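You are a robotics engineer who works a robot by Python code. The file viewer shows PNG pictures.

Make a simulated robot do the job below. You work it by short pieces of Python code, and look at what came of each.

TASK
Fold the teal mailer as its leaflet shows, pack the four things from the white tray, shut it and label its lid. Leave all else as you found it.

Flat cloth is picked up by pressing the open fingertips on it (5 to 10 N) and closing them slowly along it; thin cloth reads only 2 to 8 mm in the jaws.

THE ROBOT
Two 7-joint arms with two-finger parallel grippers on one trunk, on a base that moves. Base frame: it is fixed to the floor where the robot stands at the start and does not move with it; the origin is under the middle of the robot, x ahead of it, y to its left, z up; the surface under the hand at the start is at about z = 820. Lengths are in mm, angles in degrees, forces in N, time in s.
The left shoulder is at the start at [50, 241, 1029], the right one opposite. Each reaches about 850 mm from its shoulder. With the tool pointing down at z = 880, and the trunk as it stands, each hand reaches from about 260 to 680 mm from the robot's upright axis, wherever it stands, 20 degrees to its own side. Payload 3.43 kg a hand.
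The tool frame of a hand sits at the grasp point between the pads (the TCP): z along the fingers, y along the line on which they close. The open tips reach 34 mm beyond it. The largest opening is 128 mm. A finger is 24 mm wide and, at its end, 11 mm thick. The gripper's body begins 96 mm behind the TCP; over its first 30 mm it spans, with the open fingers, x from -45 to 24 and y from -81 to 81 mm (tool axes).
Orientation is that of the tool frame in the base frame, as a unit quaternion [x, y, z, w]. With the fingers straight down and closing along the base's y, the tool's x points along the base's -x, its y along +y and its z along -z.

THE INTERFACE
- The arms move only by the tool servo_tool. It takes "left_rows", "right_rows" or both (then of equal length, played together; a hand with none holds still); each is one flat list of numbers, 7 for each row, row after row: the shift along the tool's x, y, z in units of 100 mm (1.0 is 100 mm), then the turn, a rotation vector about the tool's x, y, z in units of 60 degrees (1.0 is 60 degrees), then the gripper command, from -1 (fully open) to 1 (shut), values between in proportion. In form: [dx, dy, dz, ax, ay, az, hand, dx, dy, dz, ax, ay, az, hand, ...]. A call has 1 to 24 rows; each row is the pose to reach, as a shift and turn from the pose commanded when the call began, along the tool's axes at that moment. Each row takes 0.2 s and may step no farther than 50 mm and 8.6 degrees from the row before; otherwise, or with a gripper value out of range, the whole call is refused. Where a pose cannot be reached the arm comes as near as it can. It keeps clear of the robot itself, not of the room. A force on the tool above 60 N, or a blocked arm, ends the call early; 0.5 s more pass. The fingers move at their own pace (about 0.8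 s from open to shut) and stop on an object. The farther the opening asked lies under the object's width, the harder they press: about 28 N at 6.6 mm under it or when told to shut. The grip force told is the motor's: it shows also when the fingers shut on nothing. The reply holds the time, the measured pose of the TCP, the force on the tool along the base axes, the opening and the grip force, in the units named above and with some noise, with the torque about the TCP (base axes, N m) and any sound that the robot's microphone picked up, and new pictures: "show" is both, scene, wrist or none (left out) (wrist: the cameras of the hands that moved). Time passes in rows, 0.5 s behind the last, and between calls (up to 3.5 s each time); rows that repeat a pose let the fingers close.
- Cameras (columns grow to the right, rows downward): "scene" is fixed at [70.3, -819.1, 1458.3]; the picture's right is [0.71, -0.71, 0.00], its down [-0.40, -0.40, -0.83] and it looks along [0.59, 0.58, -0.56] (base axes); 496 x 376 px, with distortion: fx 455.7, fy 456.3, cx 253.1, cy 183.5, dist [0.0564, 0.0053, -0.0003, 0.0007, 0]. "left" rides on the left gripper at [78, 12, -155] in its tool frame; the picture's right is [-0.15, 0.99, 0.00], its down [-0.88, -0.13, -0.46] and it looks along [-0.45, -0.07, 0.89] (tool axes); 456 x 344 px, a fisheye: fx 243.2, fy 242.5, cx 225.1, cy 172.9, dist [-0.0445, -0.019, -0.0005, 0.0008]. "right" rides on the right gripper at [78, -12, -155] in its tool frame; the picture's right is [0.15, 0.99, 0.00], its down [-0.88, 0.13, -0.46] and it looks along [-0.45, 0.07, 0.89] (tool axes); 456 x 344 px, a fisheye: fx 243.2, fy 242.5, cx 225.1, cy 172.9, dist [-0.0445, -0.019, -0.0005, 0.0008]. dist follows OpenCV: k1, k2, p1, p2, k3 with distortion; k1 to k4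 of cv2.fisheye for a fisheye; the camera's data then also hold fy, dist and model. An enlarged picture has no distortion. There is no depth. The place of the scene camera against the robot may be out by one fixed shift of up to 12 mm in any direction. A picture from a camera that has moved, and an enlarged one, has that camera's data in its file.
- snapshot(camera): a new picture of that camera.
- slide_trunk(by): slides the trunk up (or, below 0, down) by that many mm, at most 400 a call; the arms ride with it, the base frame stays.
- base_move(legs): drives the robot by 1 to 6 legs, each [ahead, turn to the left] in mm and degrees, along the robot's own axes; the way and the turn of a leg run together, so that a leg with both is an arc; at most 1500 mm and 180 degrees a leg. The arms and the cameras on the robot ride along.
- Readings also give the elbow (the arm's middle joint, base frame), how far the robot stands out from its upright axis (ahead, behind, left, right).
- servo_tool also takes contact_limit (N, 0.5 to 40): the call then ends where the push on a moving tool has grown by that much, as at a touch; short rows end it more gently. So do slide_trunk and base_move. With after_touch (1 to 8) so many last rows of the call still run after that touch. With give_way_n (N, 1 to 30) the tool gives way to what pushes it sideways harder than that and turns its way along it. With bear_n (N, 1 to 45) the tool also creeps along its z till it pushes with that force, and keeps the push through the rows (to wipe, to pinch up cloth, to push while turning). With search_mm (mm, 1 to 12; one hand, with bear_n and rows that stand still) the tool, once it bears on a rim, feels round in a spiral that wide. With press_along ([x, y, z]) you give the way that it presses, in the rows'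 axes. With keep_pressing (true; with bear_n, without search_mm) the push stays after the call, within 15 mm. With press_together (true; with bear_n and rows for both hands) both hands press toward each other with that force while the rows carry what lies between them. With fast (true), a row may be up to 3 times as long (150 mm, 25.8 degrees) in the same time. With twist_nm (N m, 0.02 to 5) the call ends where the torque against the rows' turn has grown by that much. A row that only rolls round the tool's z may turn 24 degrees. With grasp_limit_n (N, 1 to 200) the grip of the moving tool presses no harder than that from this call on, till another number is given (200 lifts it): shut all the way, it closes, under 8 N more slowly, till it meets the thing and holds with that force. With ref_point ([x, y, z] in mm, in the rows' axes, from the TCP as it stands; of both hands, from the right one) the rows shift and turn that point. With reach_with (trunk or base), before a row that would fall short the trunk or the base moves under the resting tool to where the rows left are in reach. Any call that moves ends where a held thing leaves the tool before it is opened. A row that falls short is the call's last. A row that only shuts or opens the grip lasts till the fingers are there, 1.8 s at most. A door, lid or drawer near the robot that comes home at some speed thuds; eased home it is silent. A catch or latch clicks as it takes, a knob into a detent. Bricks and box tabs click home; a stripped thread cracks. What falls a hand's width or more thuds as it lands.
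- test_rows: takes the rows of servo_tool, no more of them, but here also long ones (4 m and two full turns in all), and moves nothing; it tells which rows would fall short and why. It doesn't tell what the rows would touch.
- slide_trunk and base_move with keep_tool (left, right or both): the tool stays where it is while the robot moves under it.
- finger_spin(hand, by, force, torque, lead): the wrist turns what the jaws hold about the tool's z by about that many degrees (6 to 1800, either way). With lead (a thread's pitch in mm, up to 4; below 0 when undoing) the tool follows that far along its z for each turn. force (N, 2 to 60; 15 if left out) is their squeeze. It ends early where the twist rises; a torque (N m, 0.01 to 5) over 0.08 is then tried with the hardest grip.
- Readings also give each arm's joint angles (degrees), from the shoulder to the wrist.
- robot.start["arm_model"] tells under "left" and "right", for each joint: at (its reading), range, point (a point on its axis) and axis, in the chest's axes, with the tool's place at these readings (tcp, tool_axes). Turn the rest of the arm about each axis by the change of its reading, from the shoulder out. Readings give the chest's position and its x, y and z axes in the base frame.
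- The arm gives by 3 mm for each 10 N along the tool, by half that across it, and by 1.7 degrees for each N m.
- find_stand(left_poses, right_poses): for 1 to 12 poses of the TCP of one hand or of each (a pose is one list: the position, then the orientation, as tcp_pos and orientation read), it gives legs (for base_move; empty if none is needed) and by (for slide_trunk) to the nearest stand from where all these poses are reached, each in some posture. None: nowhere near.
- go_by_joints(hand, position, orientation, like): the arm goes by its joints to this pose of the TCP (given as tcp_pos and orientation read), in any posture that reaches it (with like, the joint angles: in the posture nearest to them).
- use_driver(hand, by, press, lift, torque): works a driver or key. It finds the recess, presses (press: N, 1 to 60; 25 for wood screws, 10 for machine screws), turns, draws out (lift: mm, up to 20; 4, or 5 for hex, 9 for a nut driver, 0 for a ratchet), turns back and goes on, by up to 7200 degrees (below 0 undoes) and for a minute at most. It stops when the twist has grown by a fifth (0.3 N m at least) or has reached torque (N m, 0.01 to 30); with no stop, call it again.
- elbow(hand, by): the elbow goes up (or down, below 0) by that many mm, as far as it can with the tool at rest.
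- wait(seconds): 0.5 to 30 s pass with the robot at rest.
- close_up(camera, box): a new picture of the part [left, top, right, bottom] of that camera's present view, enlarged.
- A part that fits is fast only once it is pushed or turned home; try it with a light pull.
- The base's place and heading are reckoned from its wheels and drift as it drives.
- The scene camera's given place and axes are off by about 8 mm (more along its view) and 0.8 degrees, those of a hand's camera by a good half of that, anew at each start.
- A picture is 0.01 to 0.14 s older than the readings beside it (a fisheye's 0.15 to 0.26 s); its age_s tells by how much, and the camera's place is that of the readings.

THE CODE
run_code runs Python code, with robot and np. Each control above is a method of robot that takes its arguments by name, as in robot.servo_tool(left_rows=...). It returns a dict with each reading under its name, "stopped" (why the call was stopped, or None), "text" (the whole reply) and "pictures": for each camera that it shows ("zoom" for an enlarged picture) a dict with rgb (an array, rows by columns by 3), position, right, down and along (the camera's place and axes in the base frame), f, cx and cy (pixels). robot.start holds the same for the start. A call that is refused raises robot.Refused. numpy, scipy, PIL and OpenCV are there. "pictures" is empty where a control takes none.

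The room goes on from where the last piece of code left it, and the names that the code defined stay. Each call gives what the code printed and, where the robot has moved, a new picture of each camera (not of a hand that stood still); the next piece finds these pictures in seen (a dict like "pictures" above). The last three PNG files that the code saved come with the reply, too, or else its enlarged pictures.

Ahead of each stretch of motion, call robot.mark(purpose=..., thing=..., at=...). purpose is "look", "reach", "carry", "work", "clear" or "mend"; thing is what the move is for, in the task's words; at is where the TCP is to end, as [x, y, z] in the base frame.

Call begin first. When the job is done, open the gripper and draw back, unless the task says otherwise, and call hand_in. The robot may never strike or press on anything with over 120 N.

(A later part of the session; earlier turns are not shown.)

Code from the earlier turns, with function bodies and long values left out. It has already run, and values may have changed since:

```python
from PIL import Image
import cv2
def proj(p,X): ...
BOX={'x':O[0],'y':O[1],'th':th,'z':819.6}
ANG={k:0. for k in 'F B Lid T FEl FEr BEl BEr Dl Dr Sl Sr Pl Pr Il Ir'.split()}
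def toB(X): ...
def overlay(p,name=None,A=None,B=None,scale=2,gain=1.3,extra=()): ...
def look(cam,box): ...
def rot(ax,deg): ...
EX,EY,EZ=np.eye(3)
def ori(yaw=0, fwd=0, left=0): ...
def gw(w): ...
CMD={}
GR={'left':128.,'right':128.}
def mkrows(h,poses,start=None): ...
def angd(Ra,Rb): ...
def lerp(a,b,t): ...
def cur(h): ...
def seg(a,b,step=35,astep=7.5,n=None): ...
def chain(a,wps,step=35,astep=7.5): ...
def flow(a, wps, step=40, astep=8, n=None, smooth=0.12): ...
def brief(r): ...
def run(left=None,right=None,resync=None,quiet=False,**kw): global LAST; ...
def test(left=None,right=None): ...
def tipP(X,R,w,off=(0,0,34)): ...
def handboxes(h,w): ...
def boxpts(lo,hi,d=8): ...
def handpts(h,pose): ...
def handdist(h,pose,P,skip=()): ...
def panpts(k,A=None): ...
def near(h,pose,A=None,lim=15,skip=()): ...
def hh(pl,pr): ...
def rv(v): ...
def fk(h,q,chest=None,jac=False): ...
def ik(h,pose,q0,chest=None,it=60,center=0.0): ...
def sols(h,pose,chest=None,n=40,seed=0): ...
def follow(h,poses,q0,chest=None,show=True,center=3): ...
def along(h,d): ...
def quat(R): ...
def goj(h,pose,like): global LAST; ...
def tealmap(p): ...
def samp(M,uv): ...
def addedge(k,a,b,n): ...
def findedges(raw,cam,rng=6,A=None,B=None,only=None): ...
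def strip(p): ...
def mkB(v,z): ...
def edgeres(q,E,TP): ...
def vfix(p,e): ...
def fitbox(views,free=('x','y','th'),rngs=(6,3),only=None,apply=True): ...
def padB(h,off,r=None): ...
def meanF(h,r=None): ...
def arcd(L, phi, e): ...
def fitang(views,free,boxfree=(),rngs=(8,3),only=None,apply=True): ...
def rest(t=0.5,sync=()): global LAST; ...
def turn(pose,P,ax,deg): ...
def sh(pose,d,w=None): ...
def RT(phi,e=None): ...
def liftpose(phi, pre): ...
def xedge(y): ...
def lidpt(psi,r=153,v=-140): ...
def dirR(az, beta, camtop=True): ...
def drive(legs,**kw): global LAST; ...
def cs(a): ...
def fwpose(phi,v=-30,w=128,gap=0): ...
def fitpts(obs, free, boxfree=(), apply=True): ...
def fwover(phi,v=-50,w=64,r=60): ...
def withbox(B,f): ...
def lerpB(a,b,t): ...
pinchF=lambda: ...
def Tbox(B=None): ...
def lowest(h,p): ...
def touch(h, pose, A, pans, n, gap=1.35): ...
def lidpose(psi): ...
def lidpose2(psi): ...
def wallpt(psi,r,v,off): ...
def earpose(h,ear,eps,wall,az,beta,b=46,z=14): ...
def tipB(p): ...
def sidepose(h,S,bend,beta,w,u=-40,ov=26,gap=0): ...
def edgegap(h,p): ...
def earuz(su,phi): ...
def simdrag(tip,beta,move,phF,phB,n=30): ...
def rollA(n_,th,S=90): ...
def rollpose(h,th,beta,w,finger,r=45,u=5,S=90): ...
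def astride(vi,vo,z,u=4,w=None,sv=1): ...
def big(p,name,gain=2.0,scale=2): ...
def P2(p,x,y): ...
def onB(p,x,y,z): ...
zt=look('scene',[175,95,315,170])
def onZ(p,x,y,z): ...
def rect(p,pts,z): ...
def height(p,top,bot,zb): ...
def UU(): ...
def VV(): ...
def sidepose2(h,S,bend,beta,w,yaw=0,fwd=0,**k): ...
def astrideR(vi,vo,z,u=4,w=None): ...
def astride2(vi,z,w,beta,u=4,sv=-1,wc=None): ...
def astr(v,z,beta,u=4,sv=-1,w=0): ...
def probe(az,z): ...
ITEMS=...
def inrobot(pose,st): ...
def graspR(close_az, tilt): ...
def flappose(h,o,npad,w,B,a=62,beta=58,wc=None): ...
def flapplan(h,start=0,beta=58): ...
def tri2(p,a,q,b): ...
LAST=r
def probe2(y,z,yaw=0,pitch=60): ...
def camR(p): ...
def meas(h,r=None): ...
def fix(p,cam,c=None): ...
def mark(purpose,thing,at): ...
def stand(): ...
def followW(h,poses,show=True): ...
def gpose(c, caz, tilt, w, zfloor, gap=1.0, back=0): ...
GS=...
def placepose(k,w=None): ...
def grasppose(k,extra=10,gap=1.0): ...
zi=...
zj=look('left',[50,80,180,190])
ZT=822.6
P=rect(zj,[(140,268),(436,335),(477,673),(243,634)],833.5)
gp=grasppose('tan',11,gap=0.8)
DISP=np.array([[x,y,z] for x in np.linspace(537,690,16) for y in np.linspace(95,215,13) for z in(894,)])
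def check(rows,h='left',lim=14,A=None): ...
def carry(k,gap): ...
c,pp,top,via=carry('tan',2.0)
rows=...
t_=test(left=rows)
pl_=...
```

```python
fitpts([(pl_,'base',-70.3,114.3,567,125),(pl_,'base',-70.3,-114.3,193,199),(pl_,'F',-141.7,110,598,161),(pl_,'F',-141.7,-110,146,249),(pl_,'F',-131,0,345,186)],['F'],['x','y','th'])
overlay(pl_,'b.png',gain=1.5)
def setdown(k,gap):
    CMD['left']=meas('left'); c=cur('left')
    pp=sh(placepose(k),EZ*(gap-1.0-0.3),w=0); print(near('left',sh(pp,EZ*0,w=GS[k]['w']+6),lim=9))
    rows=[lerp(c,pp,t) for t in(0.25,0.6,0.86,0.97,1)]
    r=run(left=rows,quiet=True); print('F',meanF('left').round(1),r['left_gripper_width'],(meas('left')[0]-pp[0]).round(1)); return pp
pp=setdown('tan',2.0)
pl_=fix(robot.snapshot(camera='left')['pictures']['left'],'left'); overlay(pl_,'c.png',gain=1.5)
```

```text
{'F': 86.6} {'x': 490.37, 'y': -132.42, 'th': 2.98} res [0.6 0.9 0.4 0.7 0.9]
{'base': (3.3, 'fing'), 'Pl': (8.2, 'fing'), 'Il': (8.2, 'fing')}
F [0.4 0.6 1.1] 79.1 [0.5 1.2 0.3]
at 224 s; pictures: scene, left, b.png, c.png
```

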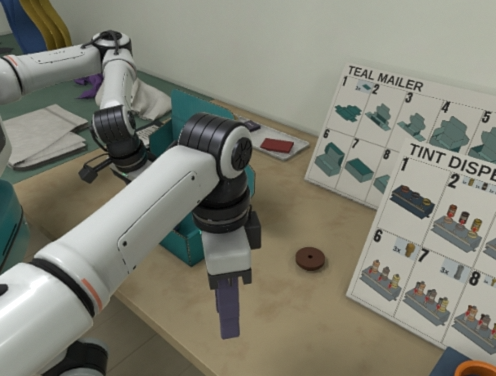

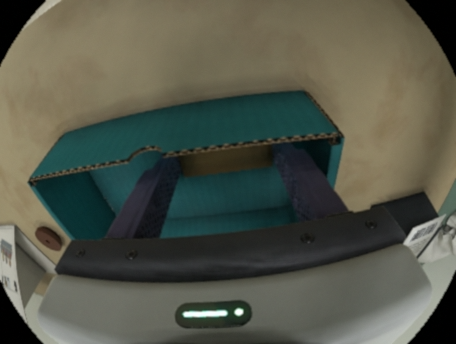

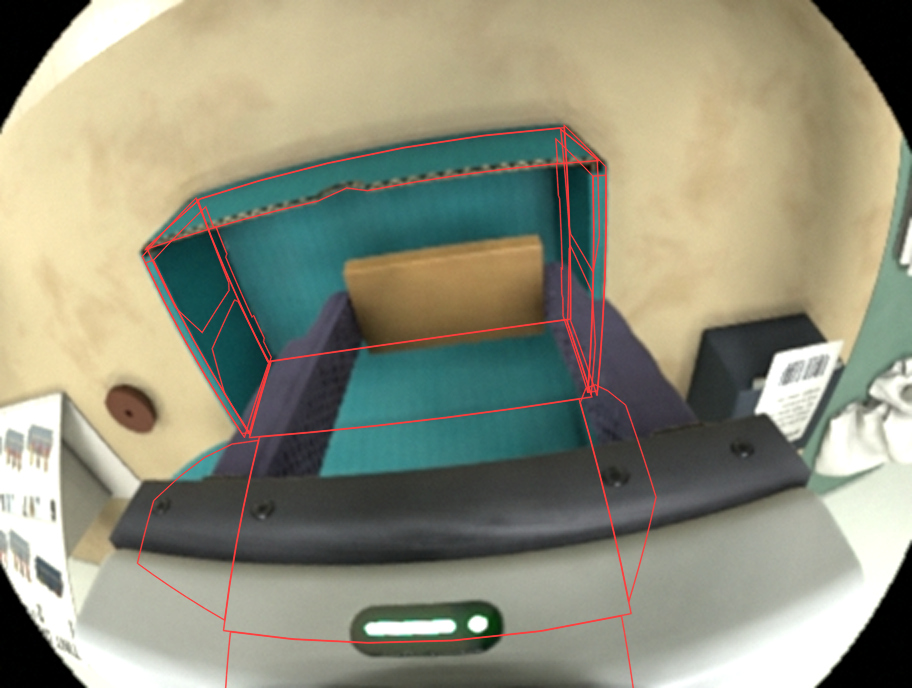

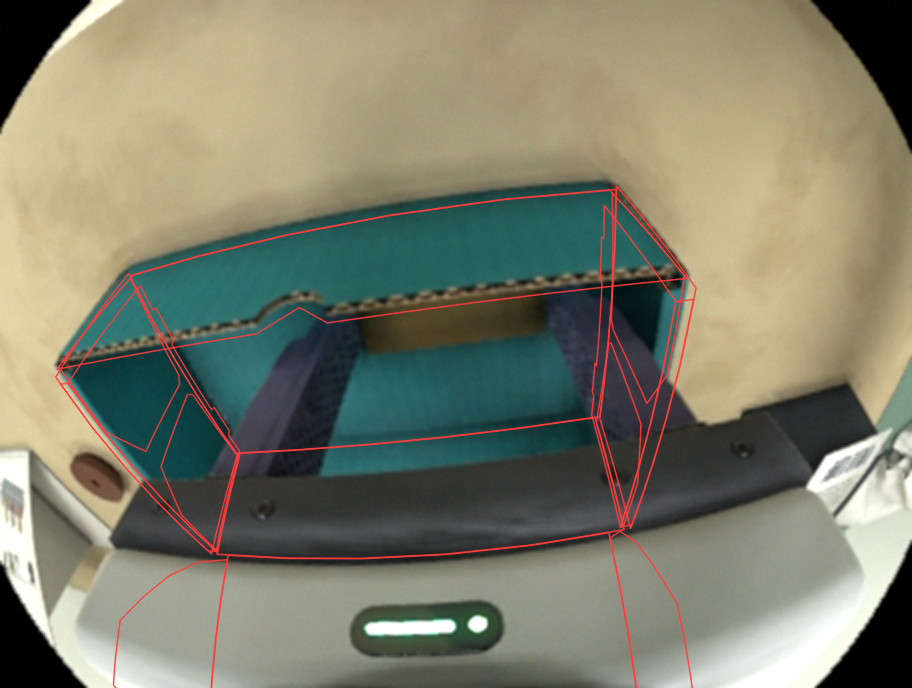

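```python
def backto(k,wopen,extra=10,far=(760,120,935),first=None):
    c=cur('left'); o=(c[0],c[1],wopen); gp=grasppose(k,extra); pre=sh(gp,-gp[1][:,2]*50)
    def via(x,y,z,t,dt=0,w=None): return tipP(np.array([x,y,z]),rot(EY,dt)@lerp(c,pre,t)[1],gp[2] if w is None else w)
    wps=(first(o,via) if first else [sh(o,EZ*88),via(462,-30,922,0,8,wopen),via(485,55,930,0.1,12)])+[via(615,105,935,0.5,6),via(*far,0.9),pre]
    return [o]+flow(o,wps,step=46),gp
GS['filler'].update(w=48.5,caz=-96.4)
rows,gp=backto('filler',86,9.5)
print(len(rows)); check(rows[2:])
t_=test(left=rows)
if 'every row' in t_['text']:
    mark('clear','tan block',rows[3][0]); r=run(left=rows[:1],quiet=True,grasp_limit_n=200)
    mark('reach','filler sticks box from the white tray',gp[0])
    r=run(left=rows[1:]); rest(0.5)
    zi=look('left',[135,50,325,240]); big(zi,'a.png',1.1)
```

```text
19
0 [-26.  40.  68.] {'Pl': (12.6, 'fing'), 'Il': (12.6, 'fing')} disp (149.2, 'fing')
4 [ -1. 166. 107.] {'Dl': (9.7, 'fing')} disp (60.4, 'fing')
every row is in reach
left err [-1.2 -0.5 -0.4] 0.13
l tcp [881.9 102.8 907.7] tipB [410.7 213.3  53.9] F [-0.2, -0.1, 0.1] M [-0.02, 0.01, 0.0] w 58.1 0.0 J [90, 49, -86, 38, -97, 80, -162]
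r tcp [ 318.4 -491.   992.4] tipB [-190.6 -349.5  137.7] F [-0.2, -0.5, -0.1] M [0.01, -0.02, 0.05] w 33.7 0.1 J [104, 47, -92, 95, -80, 99, -134]
left joints allow a turn about the tool's z of: [10.0, -330.0]|chest position: [63.2, -16.1, 1127.5]|stops so far: 1, the hardest at 62 N | stopped: None
at 230 s; pictures: scene, left, a.png
```

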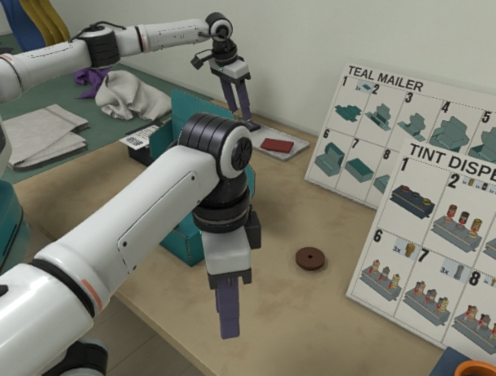

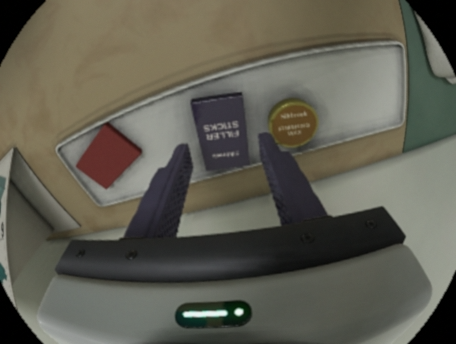

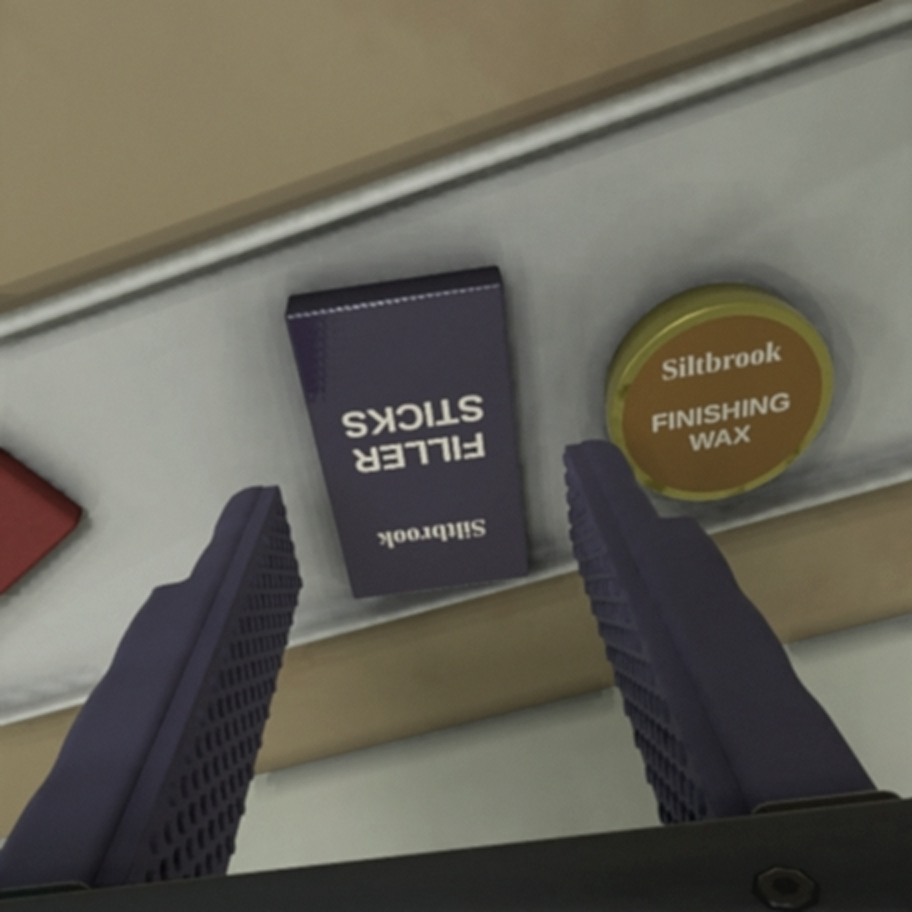

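```python
P=rect(zi,[(286,318),(501,283),(528,575),(355,597)],832.8); ITEMS['filler']['c']=tuple(P.mean(0)[:2])
print(tri2(zi,(286,318),zj,(140,268)),tri2(zi,(528,575),zj,(477,673)),tri2(zi,(720,400),zj,(698,552)),onZ(zi,720,400,837))
zred=look('left',[55,105,165,205]); big(zred,'b.png',1.2)
def pick(k,extra,gap=0.5,limit=15):
    CMD['left']=meas('left'); gp=grasppose(k,extra,gap=gap); w0=GR['left']
    rows=[lerp(cur('left'),gp,t) for t in(0.35,0.72,0.93,1)]
    rows=[(p,R,w0) for p,R,w in rows]+[(gp[0],gp[1],w0),(gp[0],gp[1],0)]
    t_=test(left=rows)
    if 'every row' not in t_['text']: return None
    r=run(left=rows,grasp_limit_n=limit); m=meas('left'); low=min((m[0]+m[1]@np.array([x,0,34.]))[2] for x in(-12,12))
    print('gap',round(low-ZT,1)); return low-ZT
gapF=pick('filler',9.5)
zi2=look('left',[135,70,325,260]); big(zi2,'a.png',1.1)
```

```text
c [901.3  99.8 832.8] L1 49.1 84.0 L2 83.8 -6.2
(array([857.3,  79.3, 830.2]), 1.9) (array([946.4, 119.5, 830.8]), 1.4) (array([903.3, 174.6, 834. ]), 1.1) [902.090153   174.03849942 837.        ]
every row is in reach
left err [0.9 1.8 1.1] 0.13
l tcp [897.4 102.1 860. ] tipB [426.1 211.8   6.2] F [0.2, -0.1, -0.2] M [-0.02, 0.02, 0.0] w 49.5 12.6 J [85, 42, -85, 23, -95, 74, -170]
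r tcp [ 318.4 -490.8  992.5] tipB [-190.6 -349.3  137.8] F [0.0, 0.7, 0.2] M [-0.01, -0.01, 0.0] w 33.7 0.1 J [104, 47, -92, 95, -80, 99, -134]
left joints allow a turn about the tool's z of: [0.0, -340.0]|chest position: [63.1, -15.9, 1127.5]|stops so far: 1, the hardest at 62 N | stopped: None
gap 1.6
at 232 s; pictures: scene, left, b.png, a.png
```

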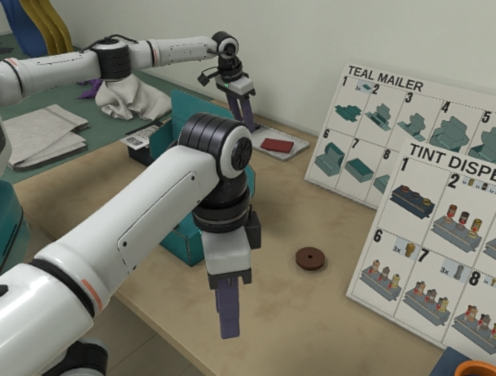

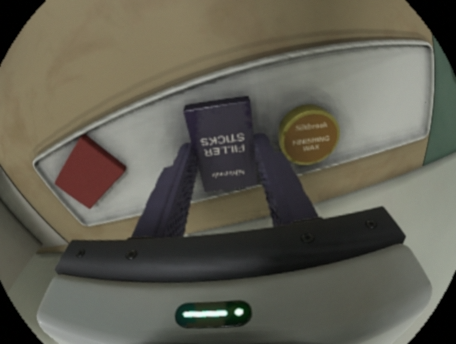

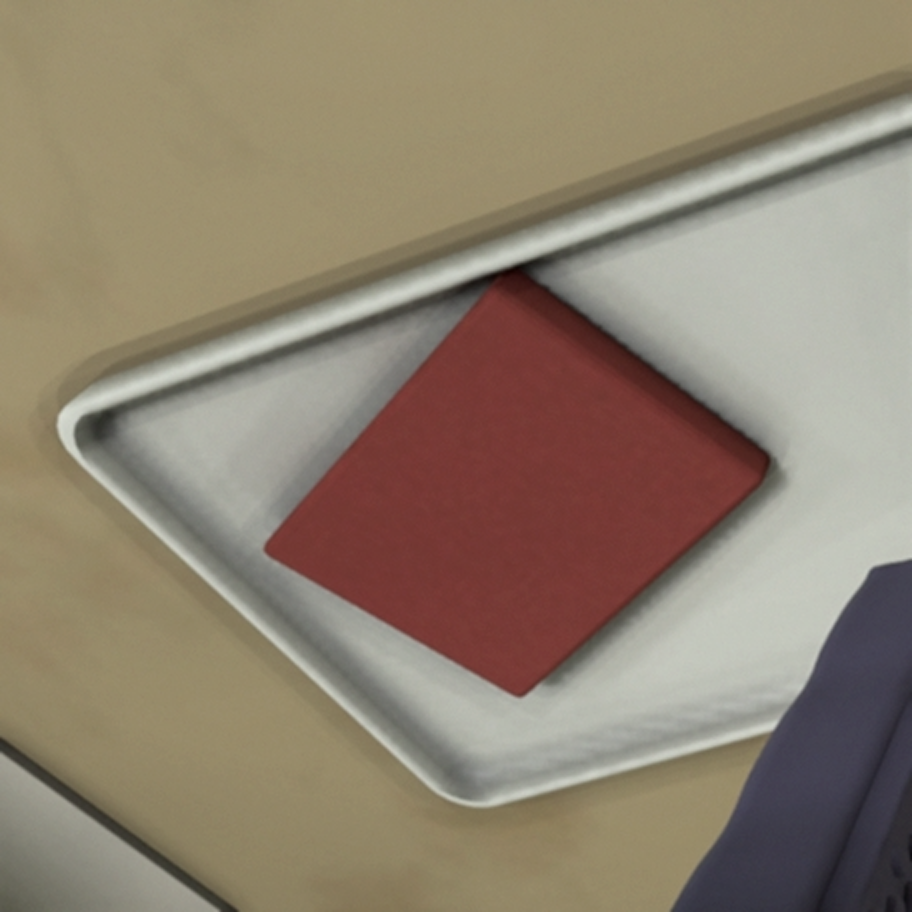

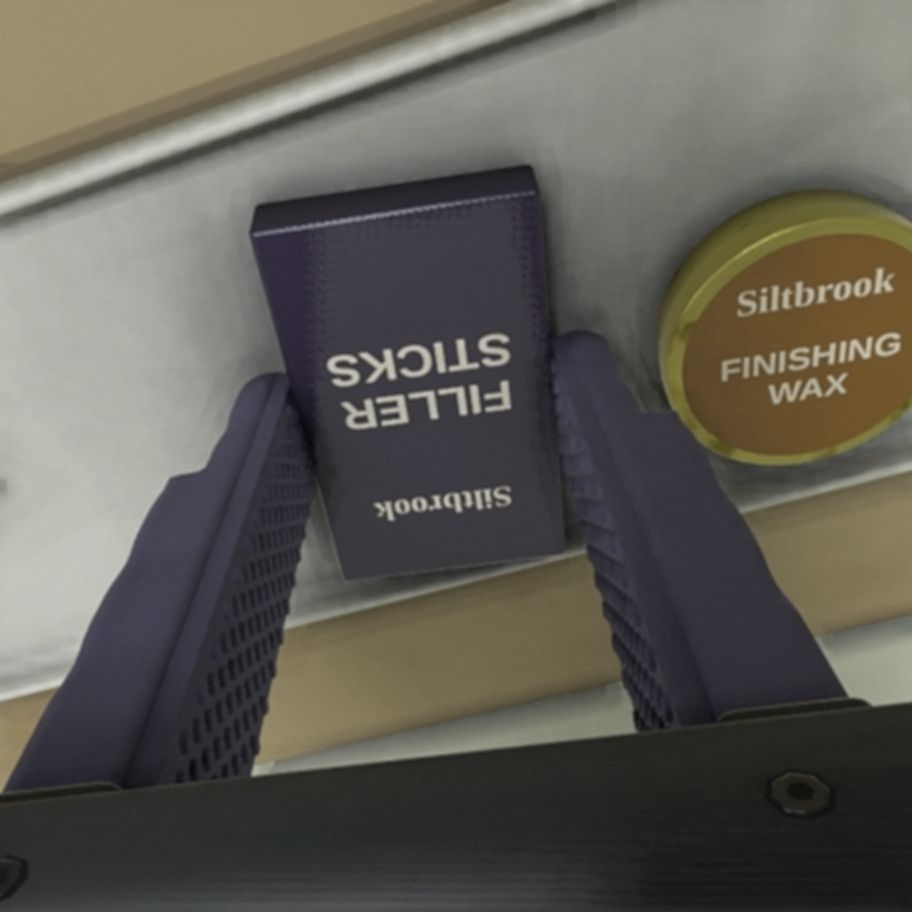

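```python
GS['filler'].update(w=49.5,uv=(-20,-52))
c,pp,top,via=carry('filler',gapF)
def via(x,y,z,t,dt=0):
    R=lerp(c,pp,t)[1]; return tipP(np.array([x,y,z]),rot(EY,dt)@R,0)
rows=flow(c,[sh(c,-c[1][:,2]*45),via(780,110,935,0.08),via(615,105,942,0.38,5),via(490,52,935,0.75,4),via(458,-45,925,0.97),top],step=46)
print(len(rows)); check(rows)
t_=test(left=rows)
followW('left',rows[2::3])
if 'every row' in t_['text']:
    mark('carry','filler sticks box into the mailer',pp[0])
    r=run(left=rows); rest(0.5)
    pl_=fix(robot.snapshot(camera='left')['pictures']['left'],'left'); overlay(pl_,'b.png',gain=1.5)
```

```text
20
14 [-17. 114. 107.] {'Dl': (12.5, 'fing')} disp (121.8, 'fing')
every row is in reach
[564 541 932] [  93   61  -88   62  -97   83 -153] err 0.0/0.0 elbow [ 217.  503. 1137.]
[470 482 970] [  98   77  -87   94  -93   91 -149] err 0.0/0.0 elbow [ 136.  539. 1141.]
[378 411 975] [  97   88  -81  117  -84   94 -154] err 0.0/0.0 elbow [  78.  550. 1134.]
[325 333 970] [  95   91  -78  133  -78   91 -161] err 0.0/0.0 elbow [  65.  551. 1133.]
[328 234 961] [  93   74  -77  138  -81   87 -160] err 0.0/0.0 elbow [ 154.  534. 1137.]
[396 138 951] [  95   49  -84  124  -88   84 -156] err 0.0/0.0 elbow [ 267.  462. 1147.]
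left err [-0.1  1.  -0.2] 0.3
l tcp [ 472.7 -179.6  947.3] tipB [-20.  -54.   93.5] F [0.0, 1.1, -0.5] M [0.02, 0.01, 0.04] w 49.4 13.4 J [96, 40, -87, 114, -88, 82, -157]
r tcp [ 318.5 -490.7  992.6] tipB [-190.5 -349.2  137.9] F [0.1, 0.5, 0.5] M [-0.03, 0.04, 0.02] w 33.7 0.0 J [104, 47, -91, 95, -80, 99, -134]
left joints allow a turn about the tool's z of: [10.0, -330.0]|chest position: [63.2, -15.8, 1126.8]|stops so far: 1, the hardest at 62 N | stopped: None
at 237 s; pictures: scene, left, b.png
```

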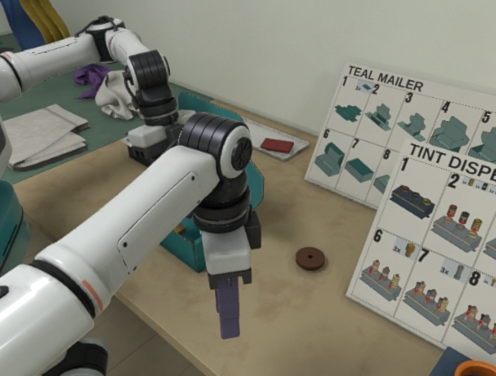

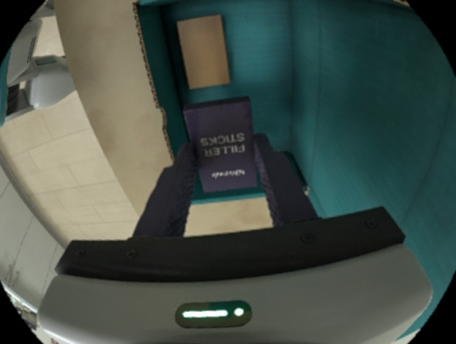

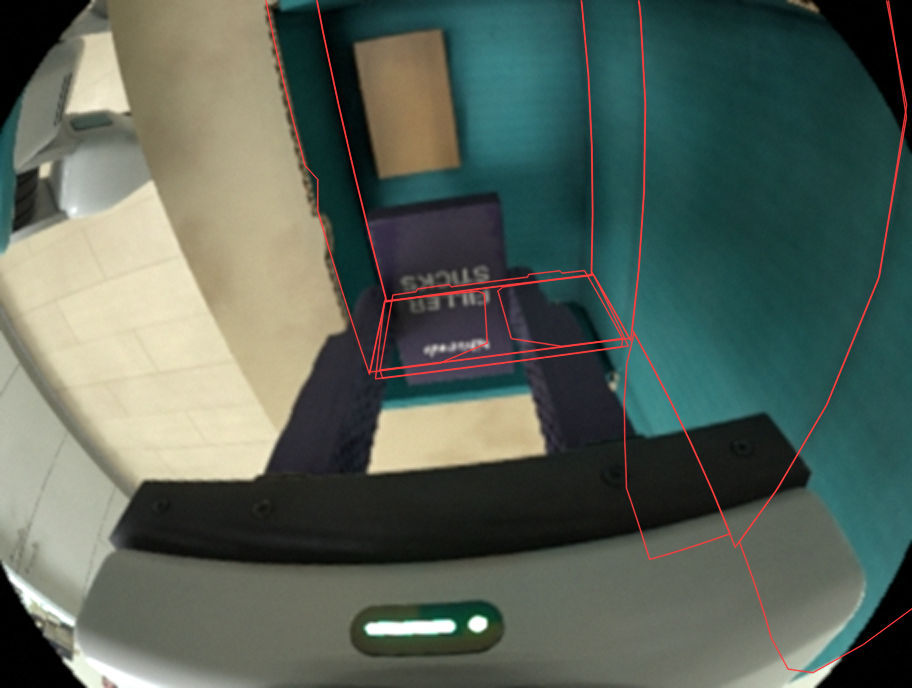

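```python
zf=look('scene',[125,70,305,280]); overlay(zf,'a.png',gain=1.5)
pr_=fix(robot.snapshot(camera='right')['pictures']['right'],'right'); 
zr=look('right',[370,70,456,280]); overlay(zr,'b.png',gain=1.6)
zl=look('left',[110,0,350,240]); overlay(zl,'c.png',gain=1.8)
```

```text
at 237 s; pictures: a.png, b.png, c.png
```

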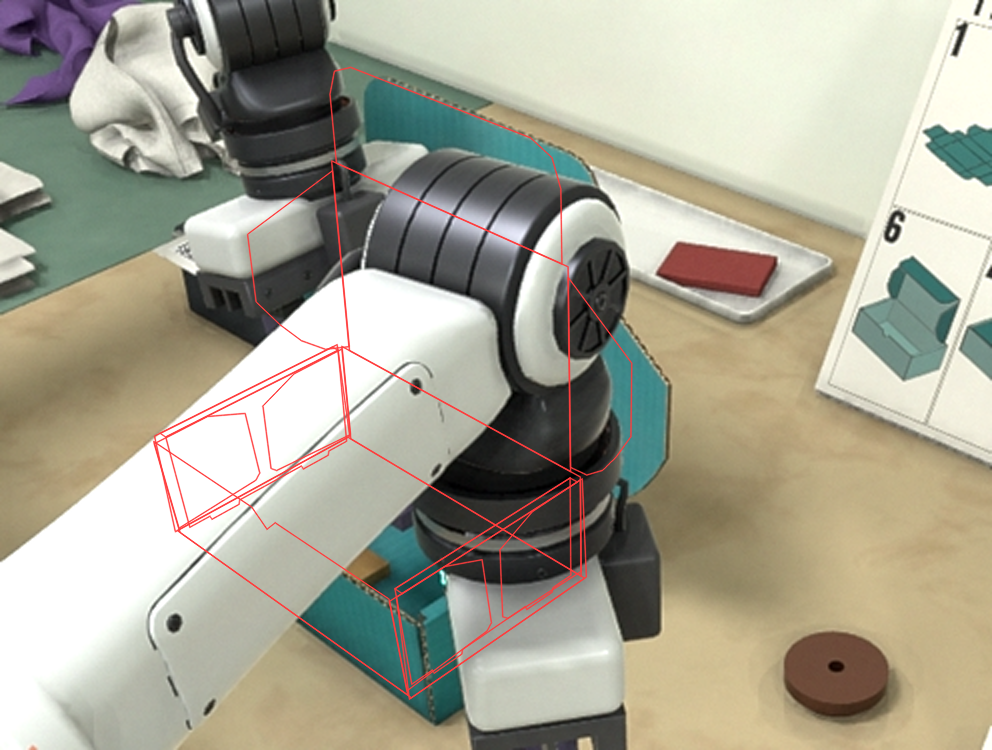

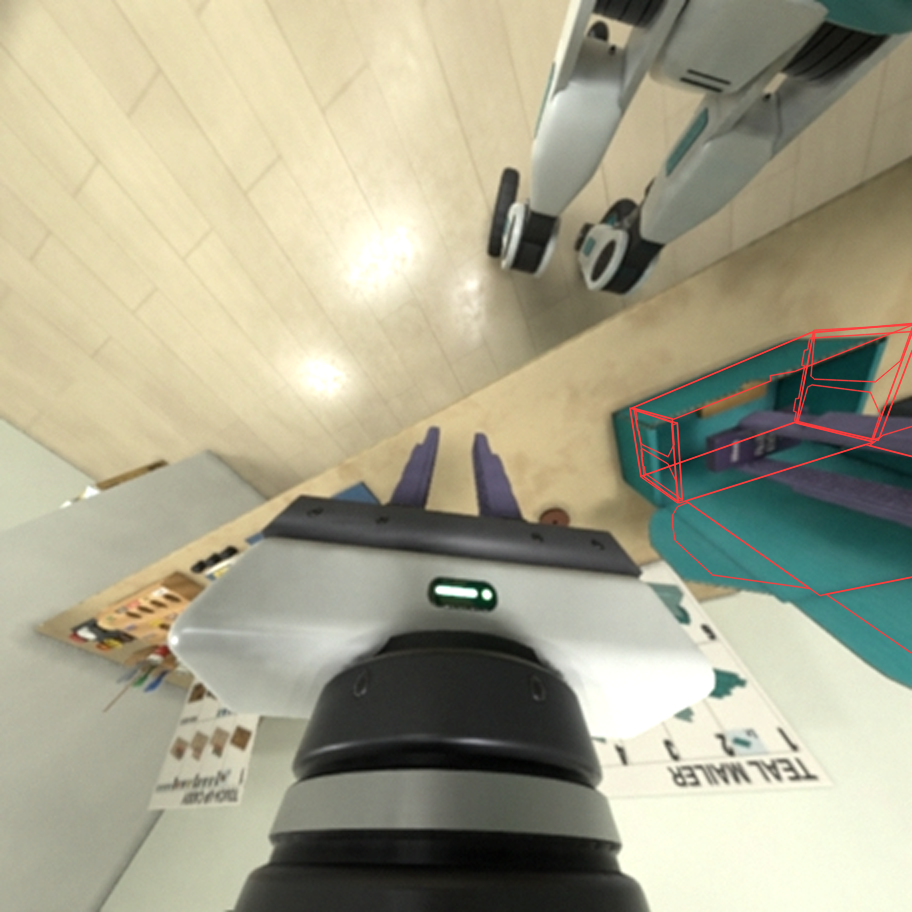

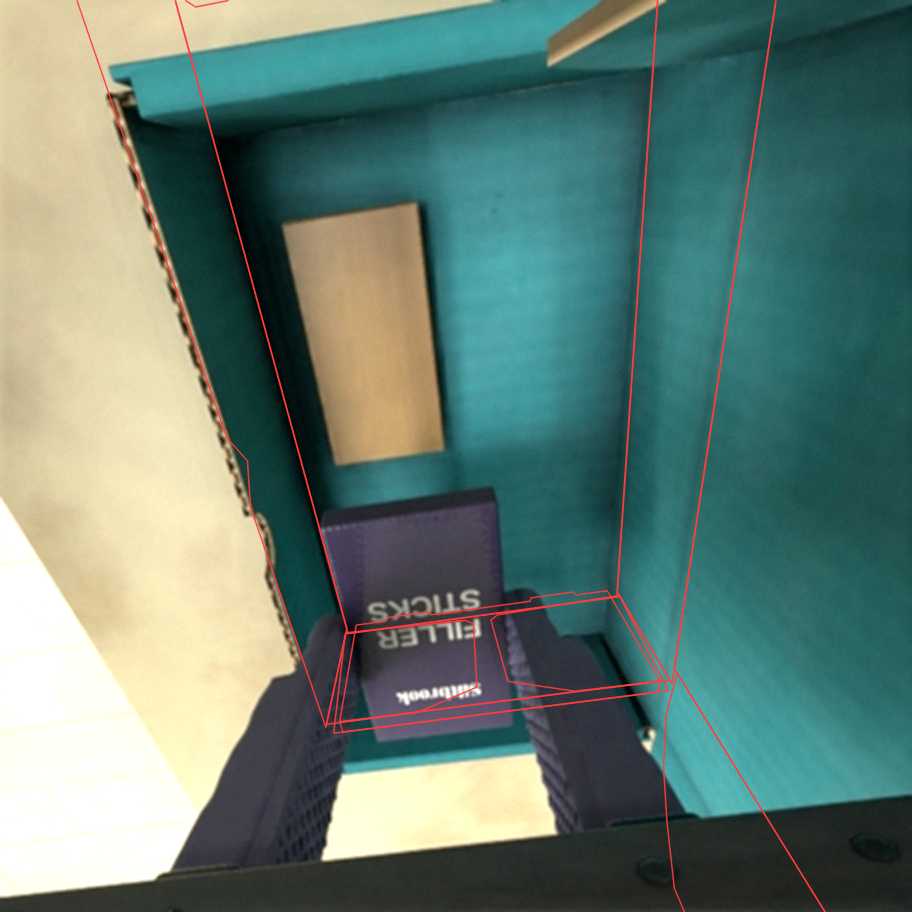

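```python
def check(rows,h='left',lim=14,A=None,start=None,step=4):
    a=start or rows[0]
    for i,b in enumerate(rows):
        worst={}
        for p in seg(a,b,step,2):
            for k,v in near(h,p,A,lim=lim).items():
                if k not in worst or v[0]<worst[k][0]: worst[k]=v
            d=handdist(h,p,DISP)
            if d[0]<25 and ('disp' not in worst or d[0]<worst['disp'][0]): worst['disp']=d
        if worst: print(i,tipB(b),worst)
        a=b
check(rows[11:18])
BOX['y']-=35
fitpts([(zl,'F',-141.7,110,113,96),(zl,'Sl',-70.5,186.7,112,72),(zl,'B',142,-110,650,735),(zf,'base',-70.3,-114.3,437,724),(zf,'F',-141.7,-110,417,617),(zf,'Dr',247.5,-165.5,668,382),(zf,'Dr',201.5,-165.5,668,462),(zr,'base',-70.3,-114.3,612,413),(zr,'F',-141.7,110,885,338),(zl,'Dl',201.5,165.5,548,52)],['F','B','Dr','Dl'],['x','y','th'])
overlay(zl,'c.png',gain=1.8); overlay(zf,'a.png',gain=1.5)
print([toB(onZ(zl,x,y,829.3)).round(1) for x,y in((283,224),(417,202),(444,450),(336,466))])
```

```text
3 [-17. 114. 107.] {'Dl': (12.5, 'fing')}
4 [-25.  77. 104.] {'Dl': (11.8, 'fing')}
{'F': 88.2, 'B': 87.7, 'Dr': 11.1, 'Dl': 90.7} {'x': 489.9, 'y': -158.81, 'th': 1.75} res [1.6 0.9 2.2 1.3 2.1 1.1 2.  0.9 1.  1.1]
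[array([-51.9,  81.1,   8.6]), array([-7.3, 81.6,  8.6]), array([-6.6,  1.4,  8.6]), array([-51.6,   0.6,   8.6])]
at 237 s; pictures: c.png, a.png
```

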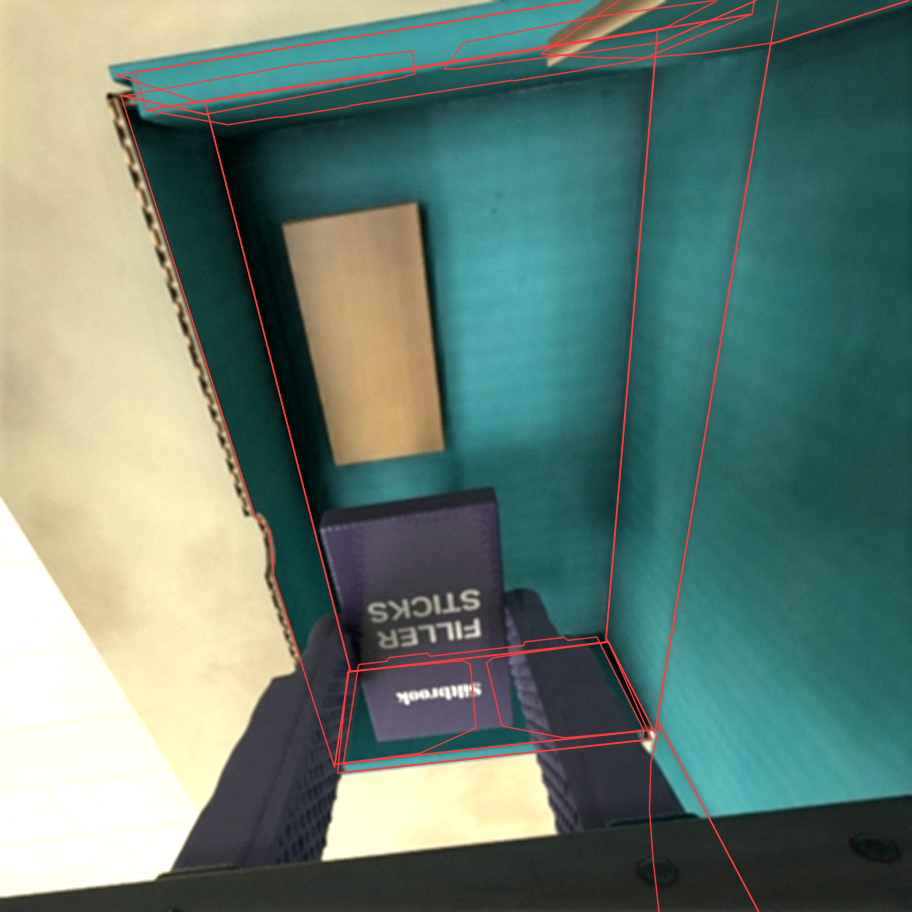

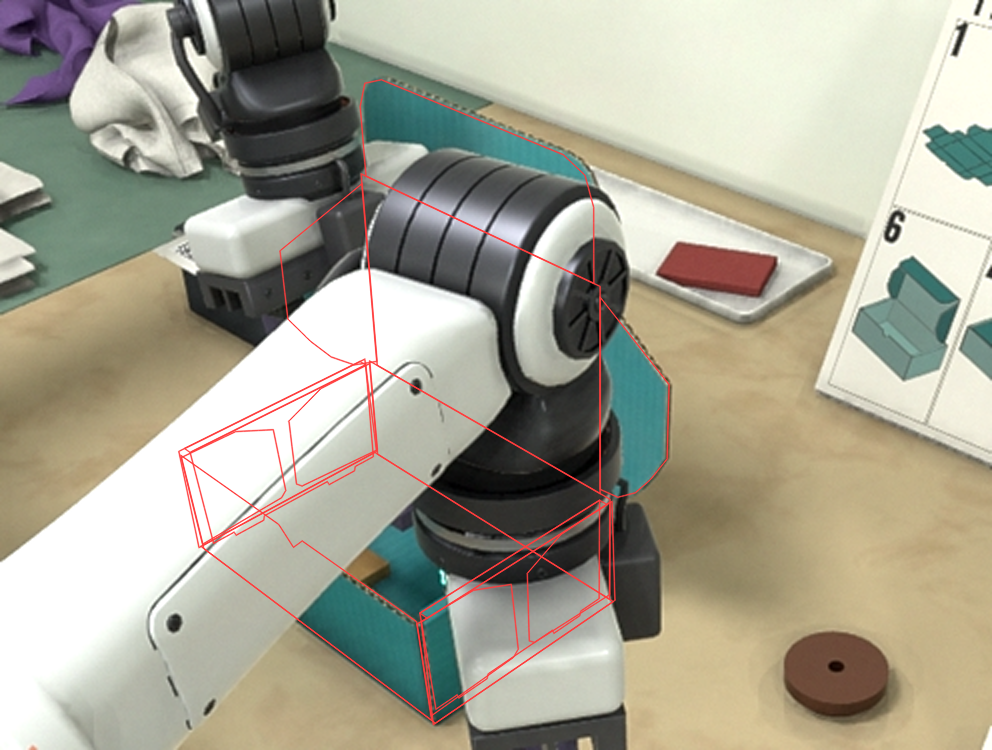

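```python
def withw(rows,w): return [(p,R,w) for p,R,_ in rows]
check(withw(rows[12:17],49.5),A=dict(ANG,Dl=86),lim=3) if False else None
print(withbox(dict(x=490.37,y=-132.42,th=2.98),lambda: check(withw(rows[12:17],49.5),A=dict(ANG,Dl=86),lim=3)))
CMD['left']=meas('left'); c=cur('left')
pp=sh(placepose('filler'),EZ*(gapF-1.3),w=0)
rows=[sh(lerp(c,pp,0.7),EZ*(0.7*88-8)),sh(pp,EZ*58),sh(pp,EZ*28),sh(pp,EZ*9),sh(pp,EZ*2),pp]
check(withw(rows,49.5),start=(c[0],c[1],49.5),lim=9)
t_=test(left=rows)
if 'every row' in t_['text']:
    mark('carry','filler sticks box into the mailer',pp[0])
    r=run(left=rows,quiet=True); print('F',meanF('left').round(1),r['left_gripper_width'],(meas('left')[0]-pp[0]).round(1))
    zl=look('left',[110,0,350,240]); overlay(zl,'c.png',gain=1.8)
```

```text
3 [-25.  77. 104.] {'Dl': (-8.5, 'fing')}
4 [-25.  37. 100.] {'Dl': (1.6, 'fing')}
None
3 [-20. -55.  14.] {'F': (8.8, 'fing')}
4 [-20. -55.   7.] {'base': (4.6, 'fing'), 'F': (8.5, 'fing')}
5 [-20. -55.   5.] {'base': (2.6, 'fing'), 'F': (8.4, 'fing')}
every row is in reach
F [-0.2  0.1  0.4] 49.4 [1.7 1.1 1.2]
at 238 s; pictures: scene, left, c.png
```

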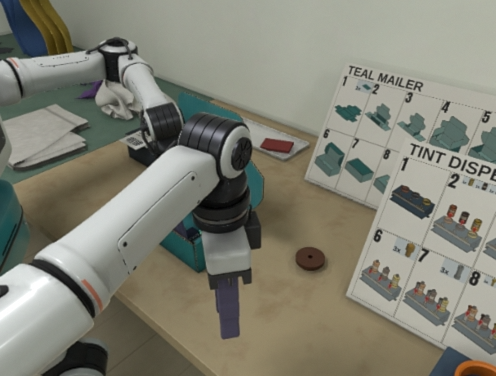

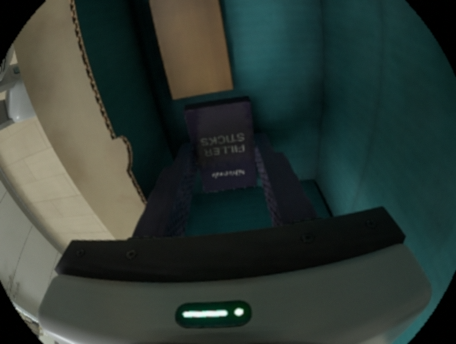

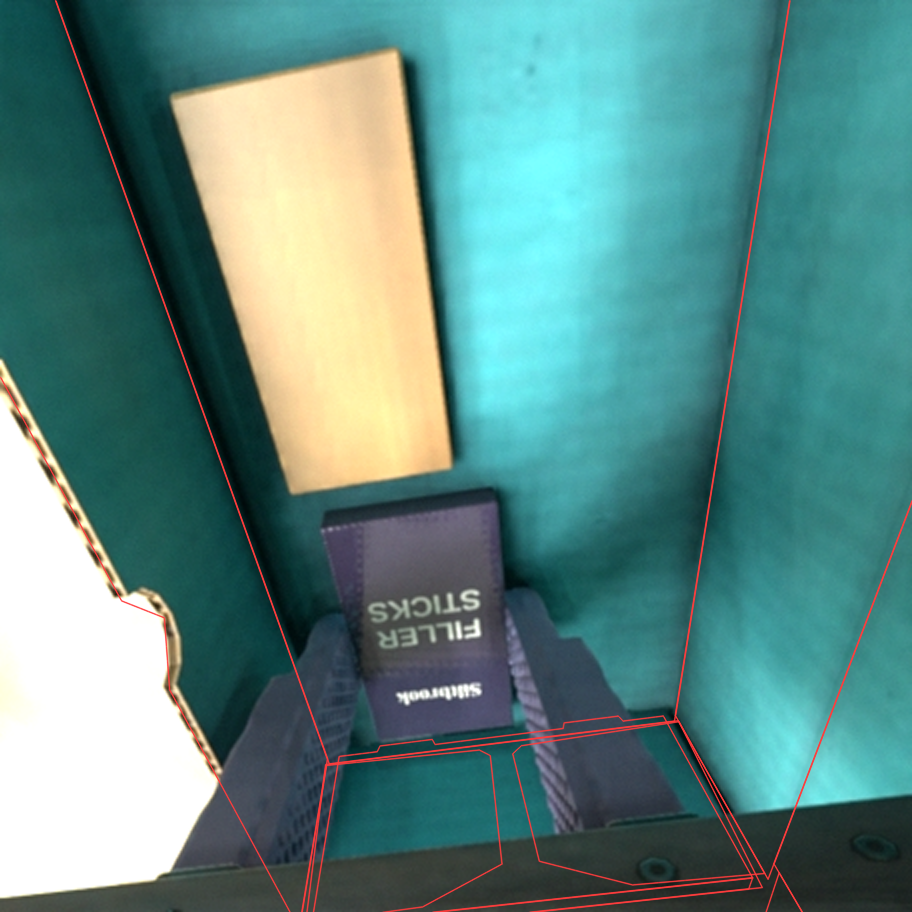

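```python
ITEMS['tin']['c']=(902.6,174.2); GS['tin'].update(w=54.5)
c=cur('left'); d=sh(c,-EZ*1.2); o=sh(d,EZ*0,w=56)
gp=grasppose('tin',12); pre=sh(gp,-gp[1][:,2]*50)
def via(x,y,z,t,dt=0,w=60): return tipP(np.array([x,y,z]),rot(EY,dt)@lerp(c,pre,t)[1],w)
rows=flow(o,[sh(o,EZ*86),via(446,-75,925,0.25,2,56),via(478,40,930,0.6,8),via(615,110,937,0.85,6),via(765,150,935,1,0,gp[2]),pre],step=46)
print(len(rows)); check(rows,start=o)
t_=test(left=[d,o]+rows)
if 'every row' in t_['text']:
    mark('clear','filler sticks box',rows[2][0]); r=run(left=[d,o],quiet=True,grasp_limit_n=200)
    mark('reach','wax tin from the white tray',gp[0])
    r=run(left=rows); rest(0.5)
    zi=look('left',[135,50,325,240]); big(zi,'a.png',1.1)
```

```text
24
0 [-20. -55.  28.] {'base': (5.3, 'fing'), 'F': (5.3, 'fing'), 'Lid': (13.1, 'body'), 'Dl': (11.0, 'cam')}
1 [-20. -53.  65.] {'F': (6.0, 'fing')}
2 [-23. -37.  88.] {'F': (10.6, 'fing')}
5 [-38.  68. 102.] {'Dl': (11.8, 'fing')}
6 [-37.  96. 105.] {'Dl': (4.7, 'fing')}
Traceback (most recent call last):
  File "code152", line 8, in <module>
    t_=test(left=[d,o]+rows)
  File "code11", line 71, in test
    r=robot.test_rows(**args); print(r['text']); return r
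Refused: rows must be a list of 7 to 168 entries
at 238 s; pictures: none, as the robot has not moved
```

```python
def test(left=None,right=None):
    D={h:list(v) for h,v in(('left',left),('right',right)) if v}; n=max(len(v) for v in D.values())
    for h in D: D[h]=D[h]+[D[h][-1]]*(n-len(D[h]))
    idx=list(range(n)) if n<=24 else sorted(set(np.round(np.linspace(0,n-1,24)).astype(int)))
    for h,v in D.items():
        a=cur(h)
        for i,b in enumerate(v):
            if np.linalg.norm(np.asarray(b[0])-a[0])>49.5 or angd(a[1],b[1])>8.55: print('STEP too long',h,i,np.linalg.norm(np.asarray(b[0])-a[0]).round(1),round(angd(a[1],b[1]),1))
            a=b
    r=robot.test_rows(**{h+'_rows':mkrows(h,[v[i] for i in idx]) for h,v in D.items()}); print(r['text']); return r
rows=flow(o,[sh(o,EZ*86),via(438,-85,925,0.3,5,56),via(462,20,930,0.65,13),via(610,110,937,0.9,6),via(765,150,935,1,0,gp[2]),pre],step=47,astep=8.4)
print(len(rows)); check(rows,start=o)
t_=test(left=[d,o]+rows)
```

```text
24
0 [-20. -55.  29.] {'base': (4.9, 'fing'), 'F': (5.2, 'fing'), 'Lid': (13.1, 'body'), 'Dl': (10.9, 'cam')}
1 [-20. -53.  67.] {'F': (6.0, 'fing')}
2 [-24. -38.  89.] {'F': (10.3, 'fing')}
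7 [-43. 100. 105.] {'Dl': (13.7, 'fing')}
every row is in reach
at 238 s; pictures: scene
```

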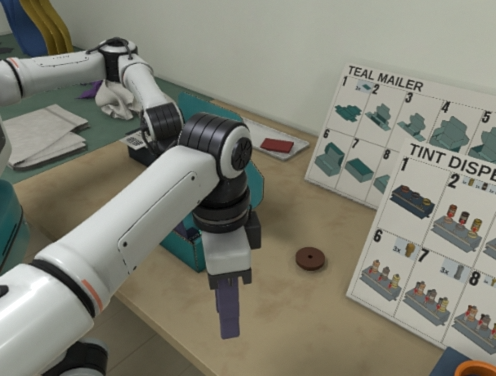

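```python
mark('clear','filler sticks box',rows[2][0]); r=run(left=[d,o],quiet=True,grasp_limit_n=200)
mark('reach','wax tin from the white tray',gp[0])
r=run(left=rows); rest(0.5)
zi=look('left',[135,50,325,240]); big(zi,'a.png',1.1)
zf=look('scene',[125,70,305,280]); overlay(zf,'b.png',gain=1.5)
```

```text
left err [1.7 1.3 0.7] 0.17
l tcp [888.8 171.4 908.8] tipB [416.2 319.5  55. ] F [0.3, -0.7, 0.9] M [0.03, 0.02, 0.0] w 66.9 0.1 J [93, 52, -93, 35, -95, 80, -147]
r tcp [ 318.4 -490.8  992.5] tipB [-181.8 -326.9  137.8] F [-0.3, -0.4, 0.6] M [-0.02, 0.05, 0.05] w 33.7 0.1 J [104, 47, -91, 95, -80, 99, -134]
left joints allow a turn about the tool's z of: [20.0, -320.0]|chest position: [63.2, -16.1, 1124.8]|stops so far: 1, the hardest at 62 N | stopped: None
at 245 s; pictures: scene, left, a.png, b.png
```

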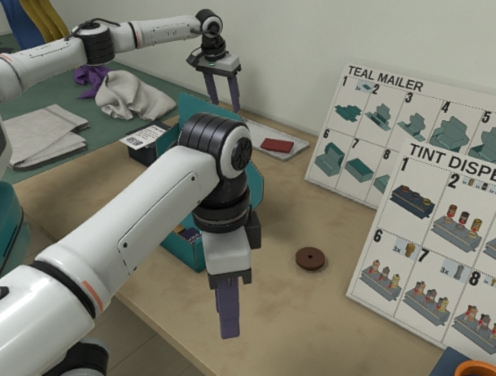

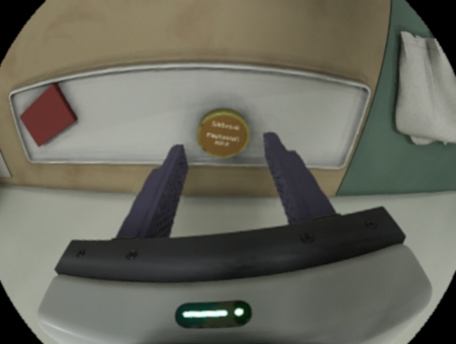

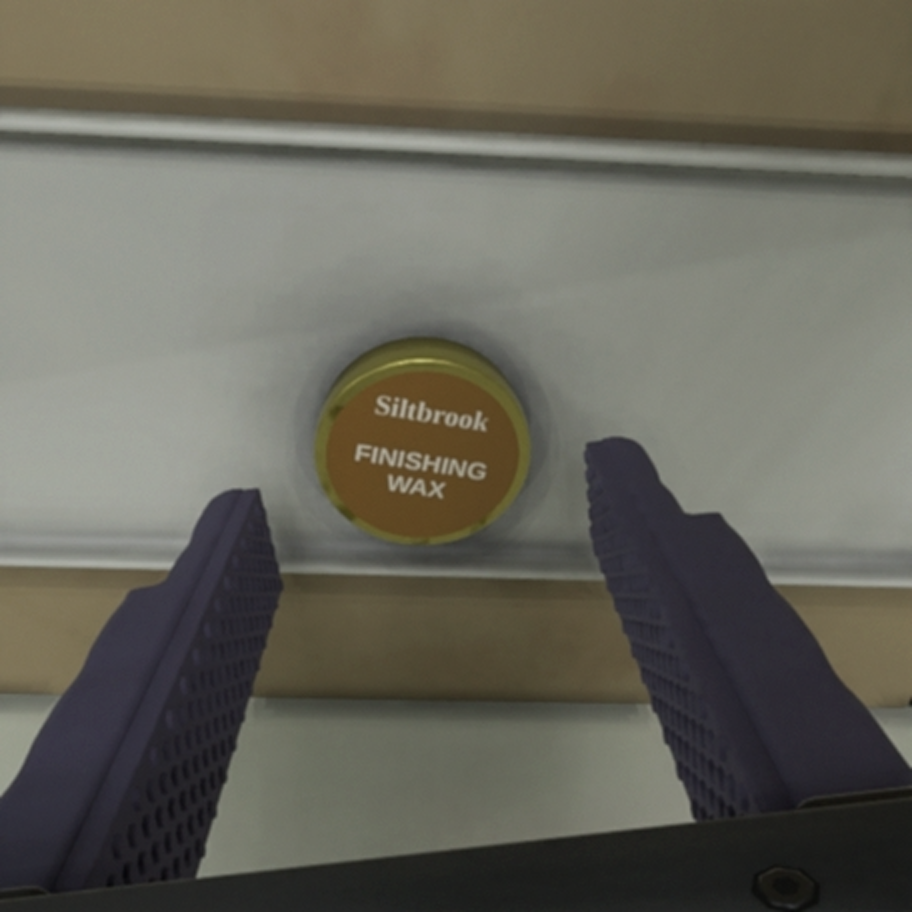

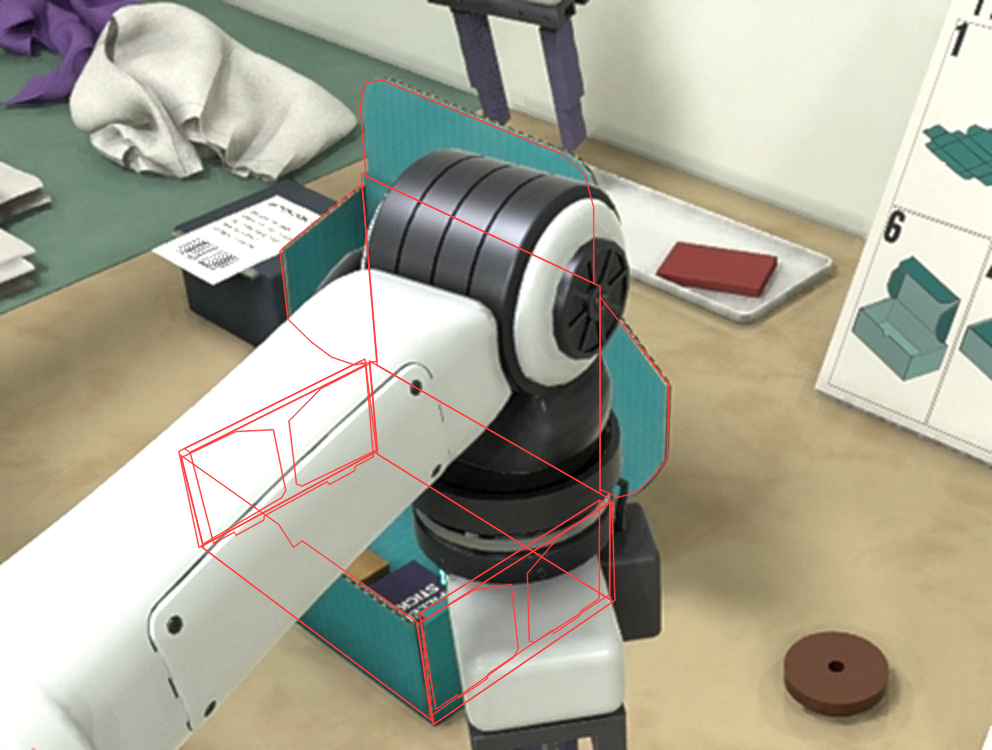

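```python
print(onZ(zi,422,452,836.5),np.linalg.norm(onZ(zi,315,450,836.5)-onZ(zi,531,450,836.5)))
ITEMS['tin']['c']=tuple(onZ(zi,422,452,836.5)[:2])
def drawhand(p,h,name):
    im=cv2.resize(np.clip(p['rgb']*1.5,0,255).astype(np.uint8),None,fx=2,fy=2,interpolation=cv2.INTER_CUBIC); P0,R=meas(h)
    for n,lo,hi in handboxes(h,LAST[h+'_gripper_width']):
        C=np.array([[x,y,z] for x in(lo[0],hi[0]) for y in(lo[1],hi[1]) for z in(lo[2],hi[2])])@R.T+P0; uv=(proj(p,C)+.5)*2-.5
        for i in range(8):
            for j in(1,2,4):
                if not i&j: cv2.line(im,tuple(uv[i].astype(int)),tuple(uv[i|j].astype(int)),(255,60,60),1,cv2.LINE_AA)
    Image.fromarray(im).save(name)
drawhand(look('scene',[150,100,330,345]),'right','b.png')
gapT=pick('tin',12,gap=0.8)
zi2=look('left',[135,70,325,260]); big(zi2,'a.png',1.1)
drawhand(look('scene',[160,0,280,120]),'left','c.png')
```

```text
[901.92004943 174.68776401 836.5       ] 53.22576955370881
every row is in reach
left err [-1.4 -0.2  0.3] 0.27
l tcp [895.9 173.3 859.5] tipB [423.3 321.3   5.6] F [0.7, 0.0, 2.6] M [-0.07, -0.01, 0.0] w 52.5 14.2 J [86, 47, -92, 24, -93, 75, -153]
r tcp [ 318.1 -490.9  992.5] tipB [-182.1 -327.   137.8] F [-0.6, 0.6, 0.5] M [0.01, -0.01, 0.03] w 33.7 0.0 J [104, 47, -91, 95, -80, 99, -134]
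left joints allow a turn about the tool's z of: [20.0, -320.0]|chest position: [63.0, -16.1, 1124.8]|stops so far: 1, the hardest at 62 N | stopped: None
gap 1.1
at 247 s; pictures: scene, left, b.png, a.png, c.png
```

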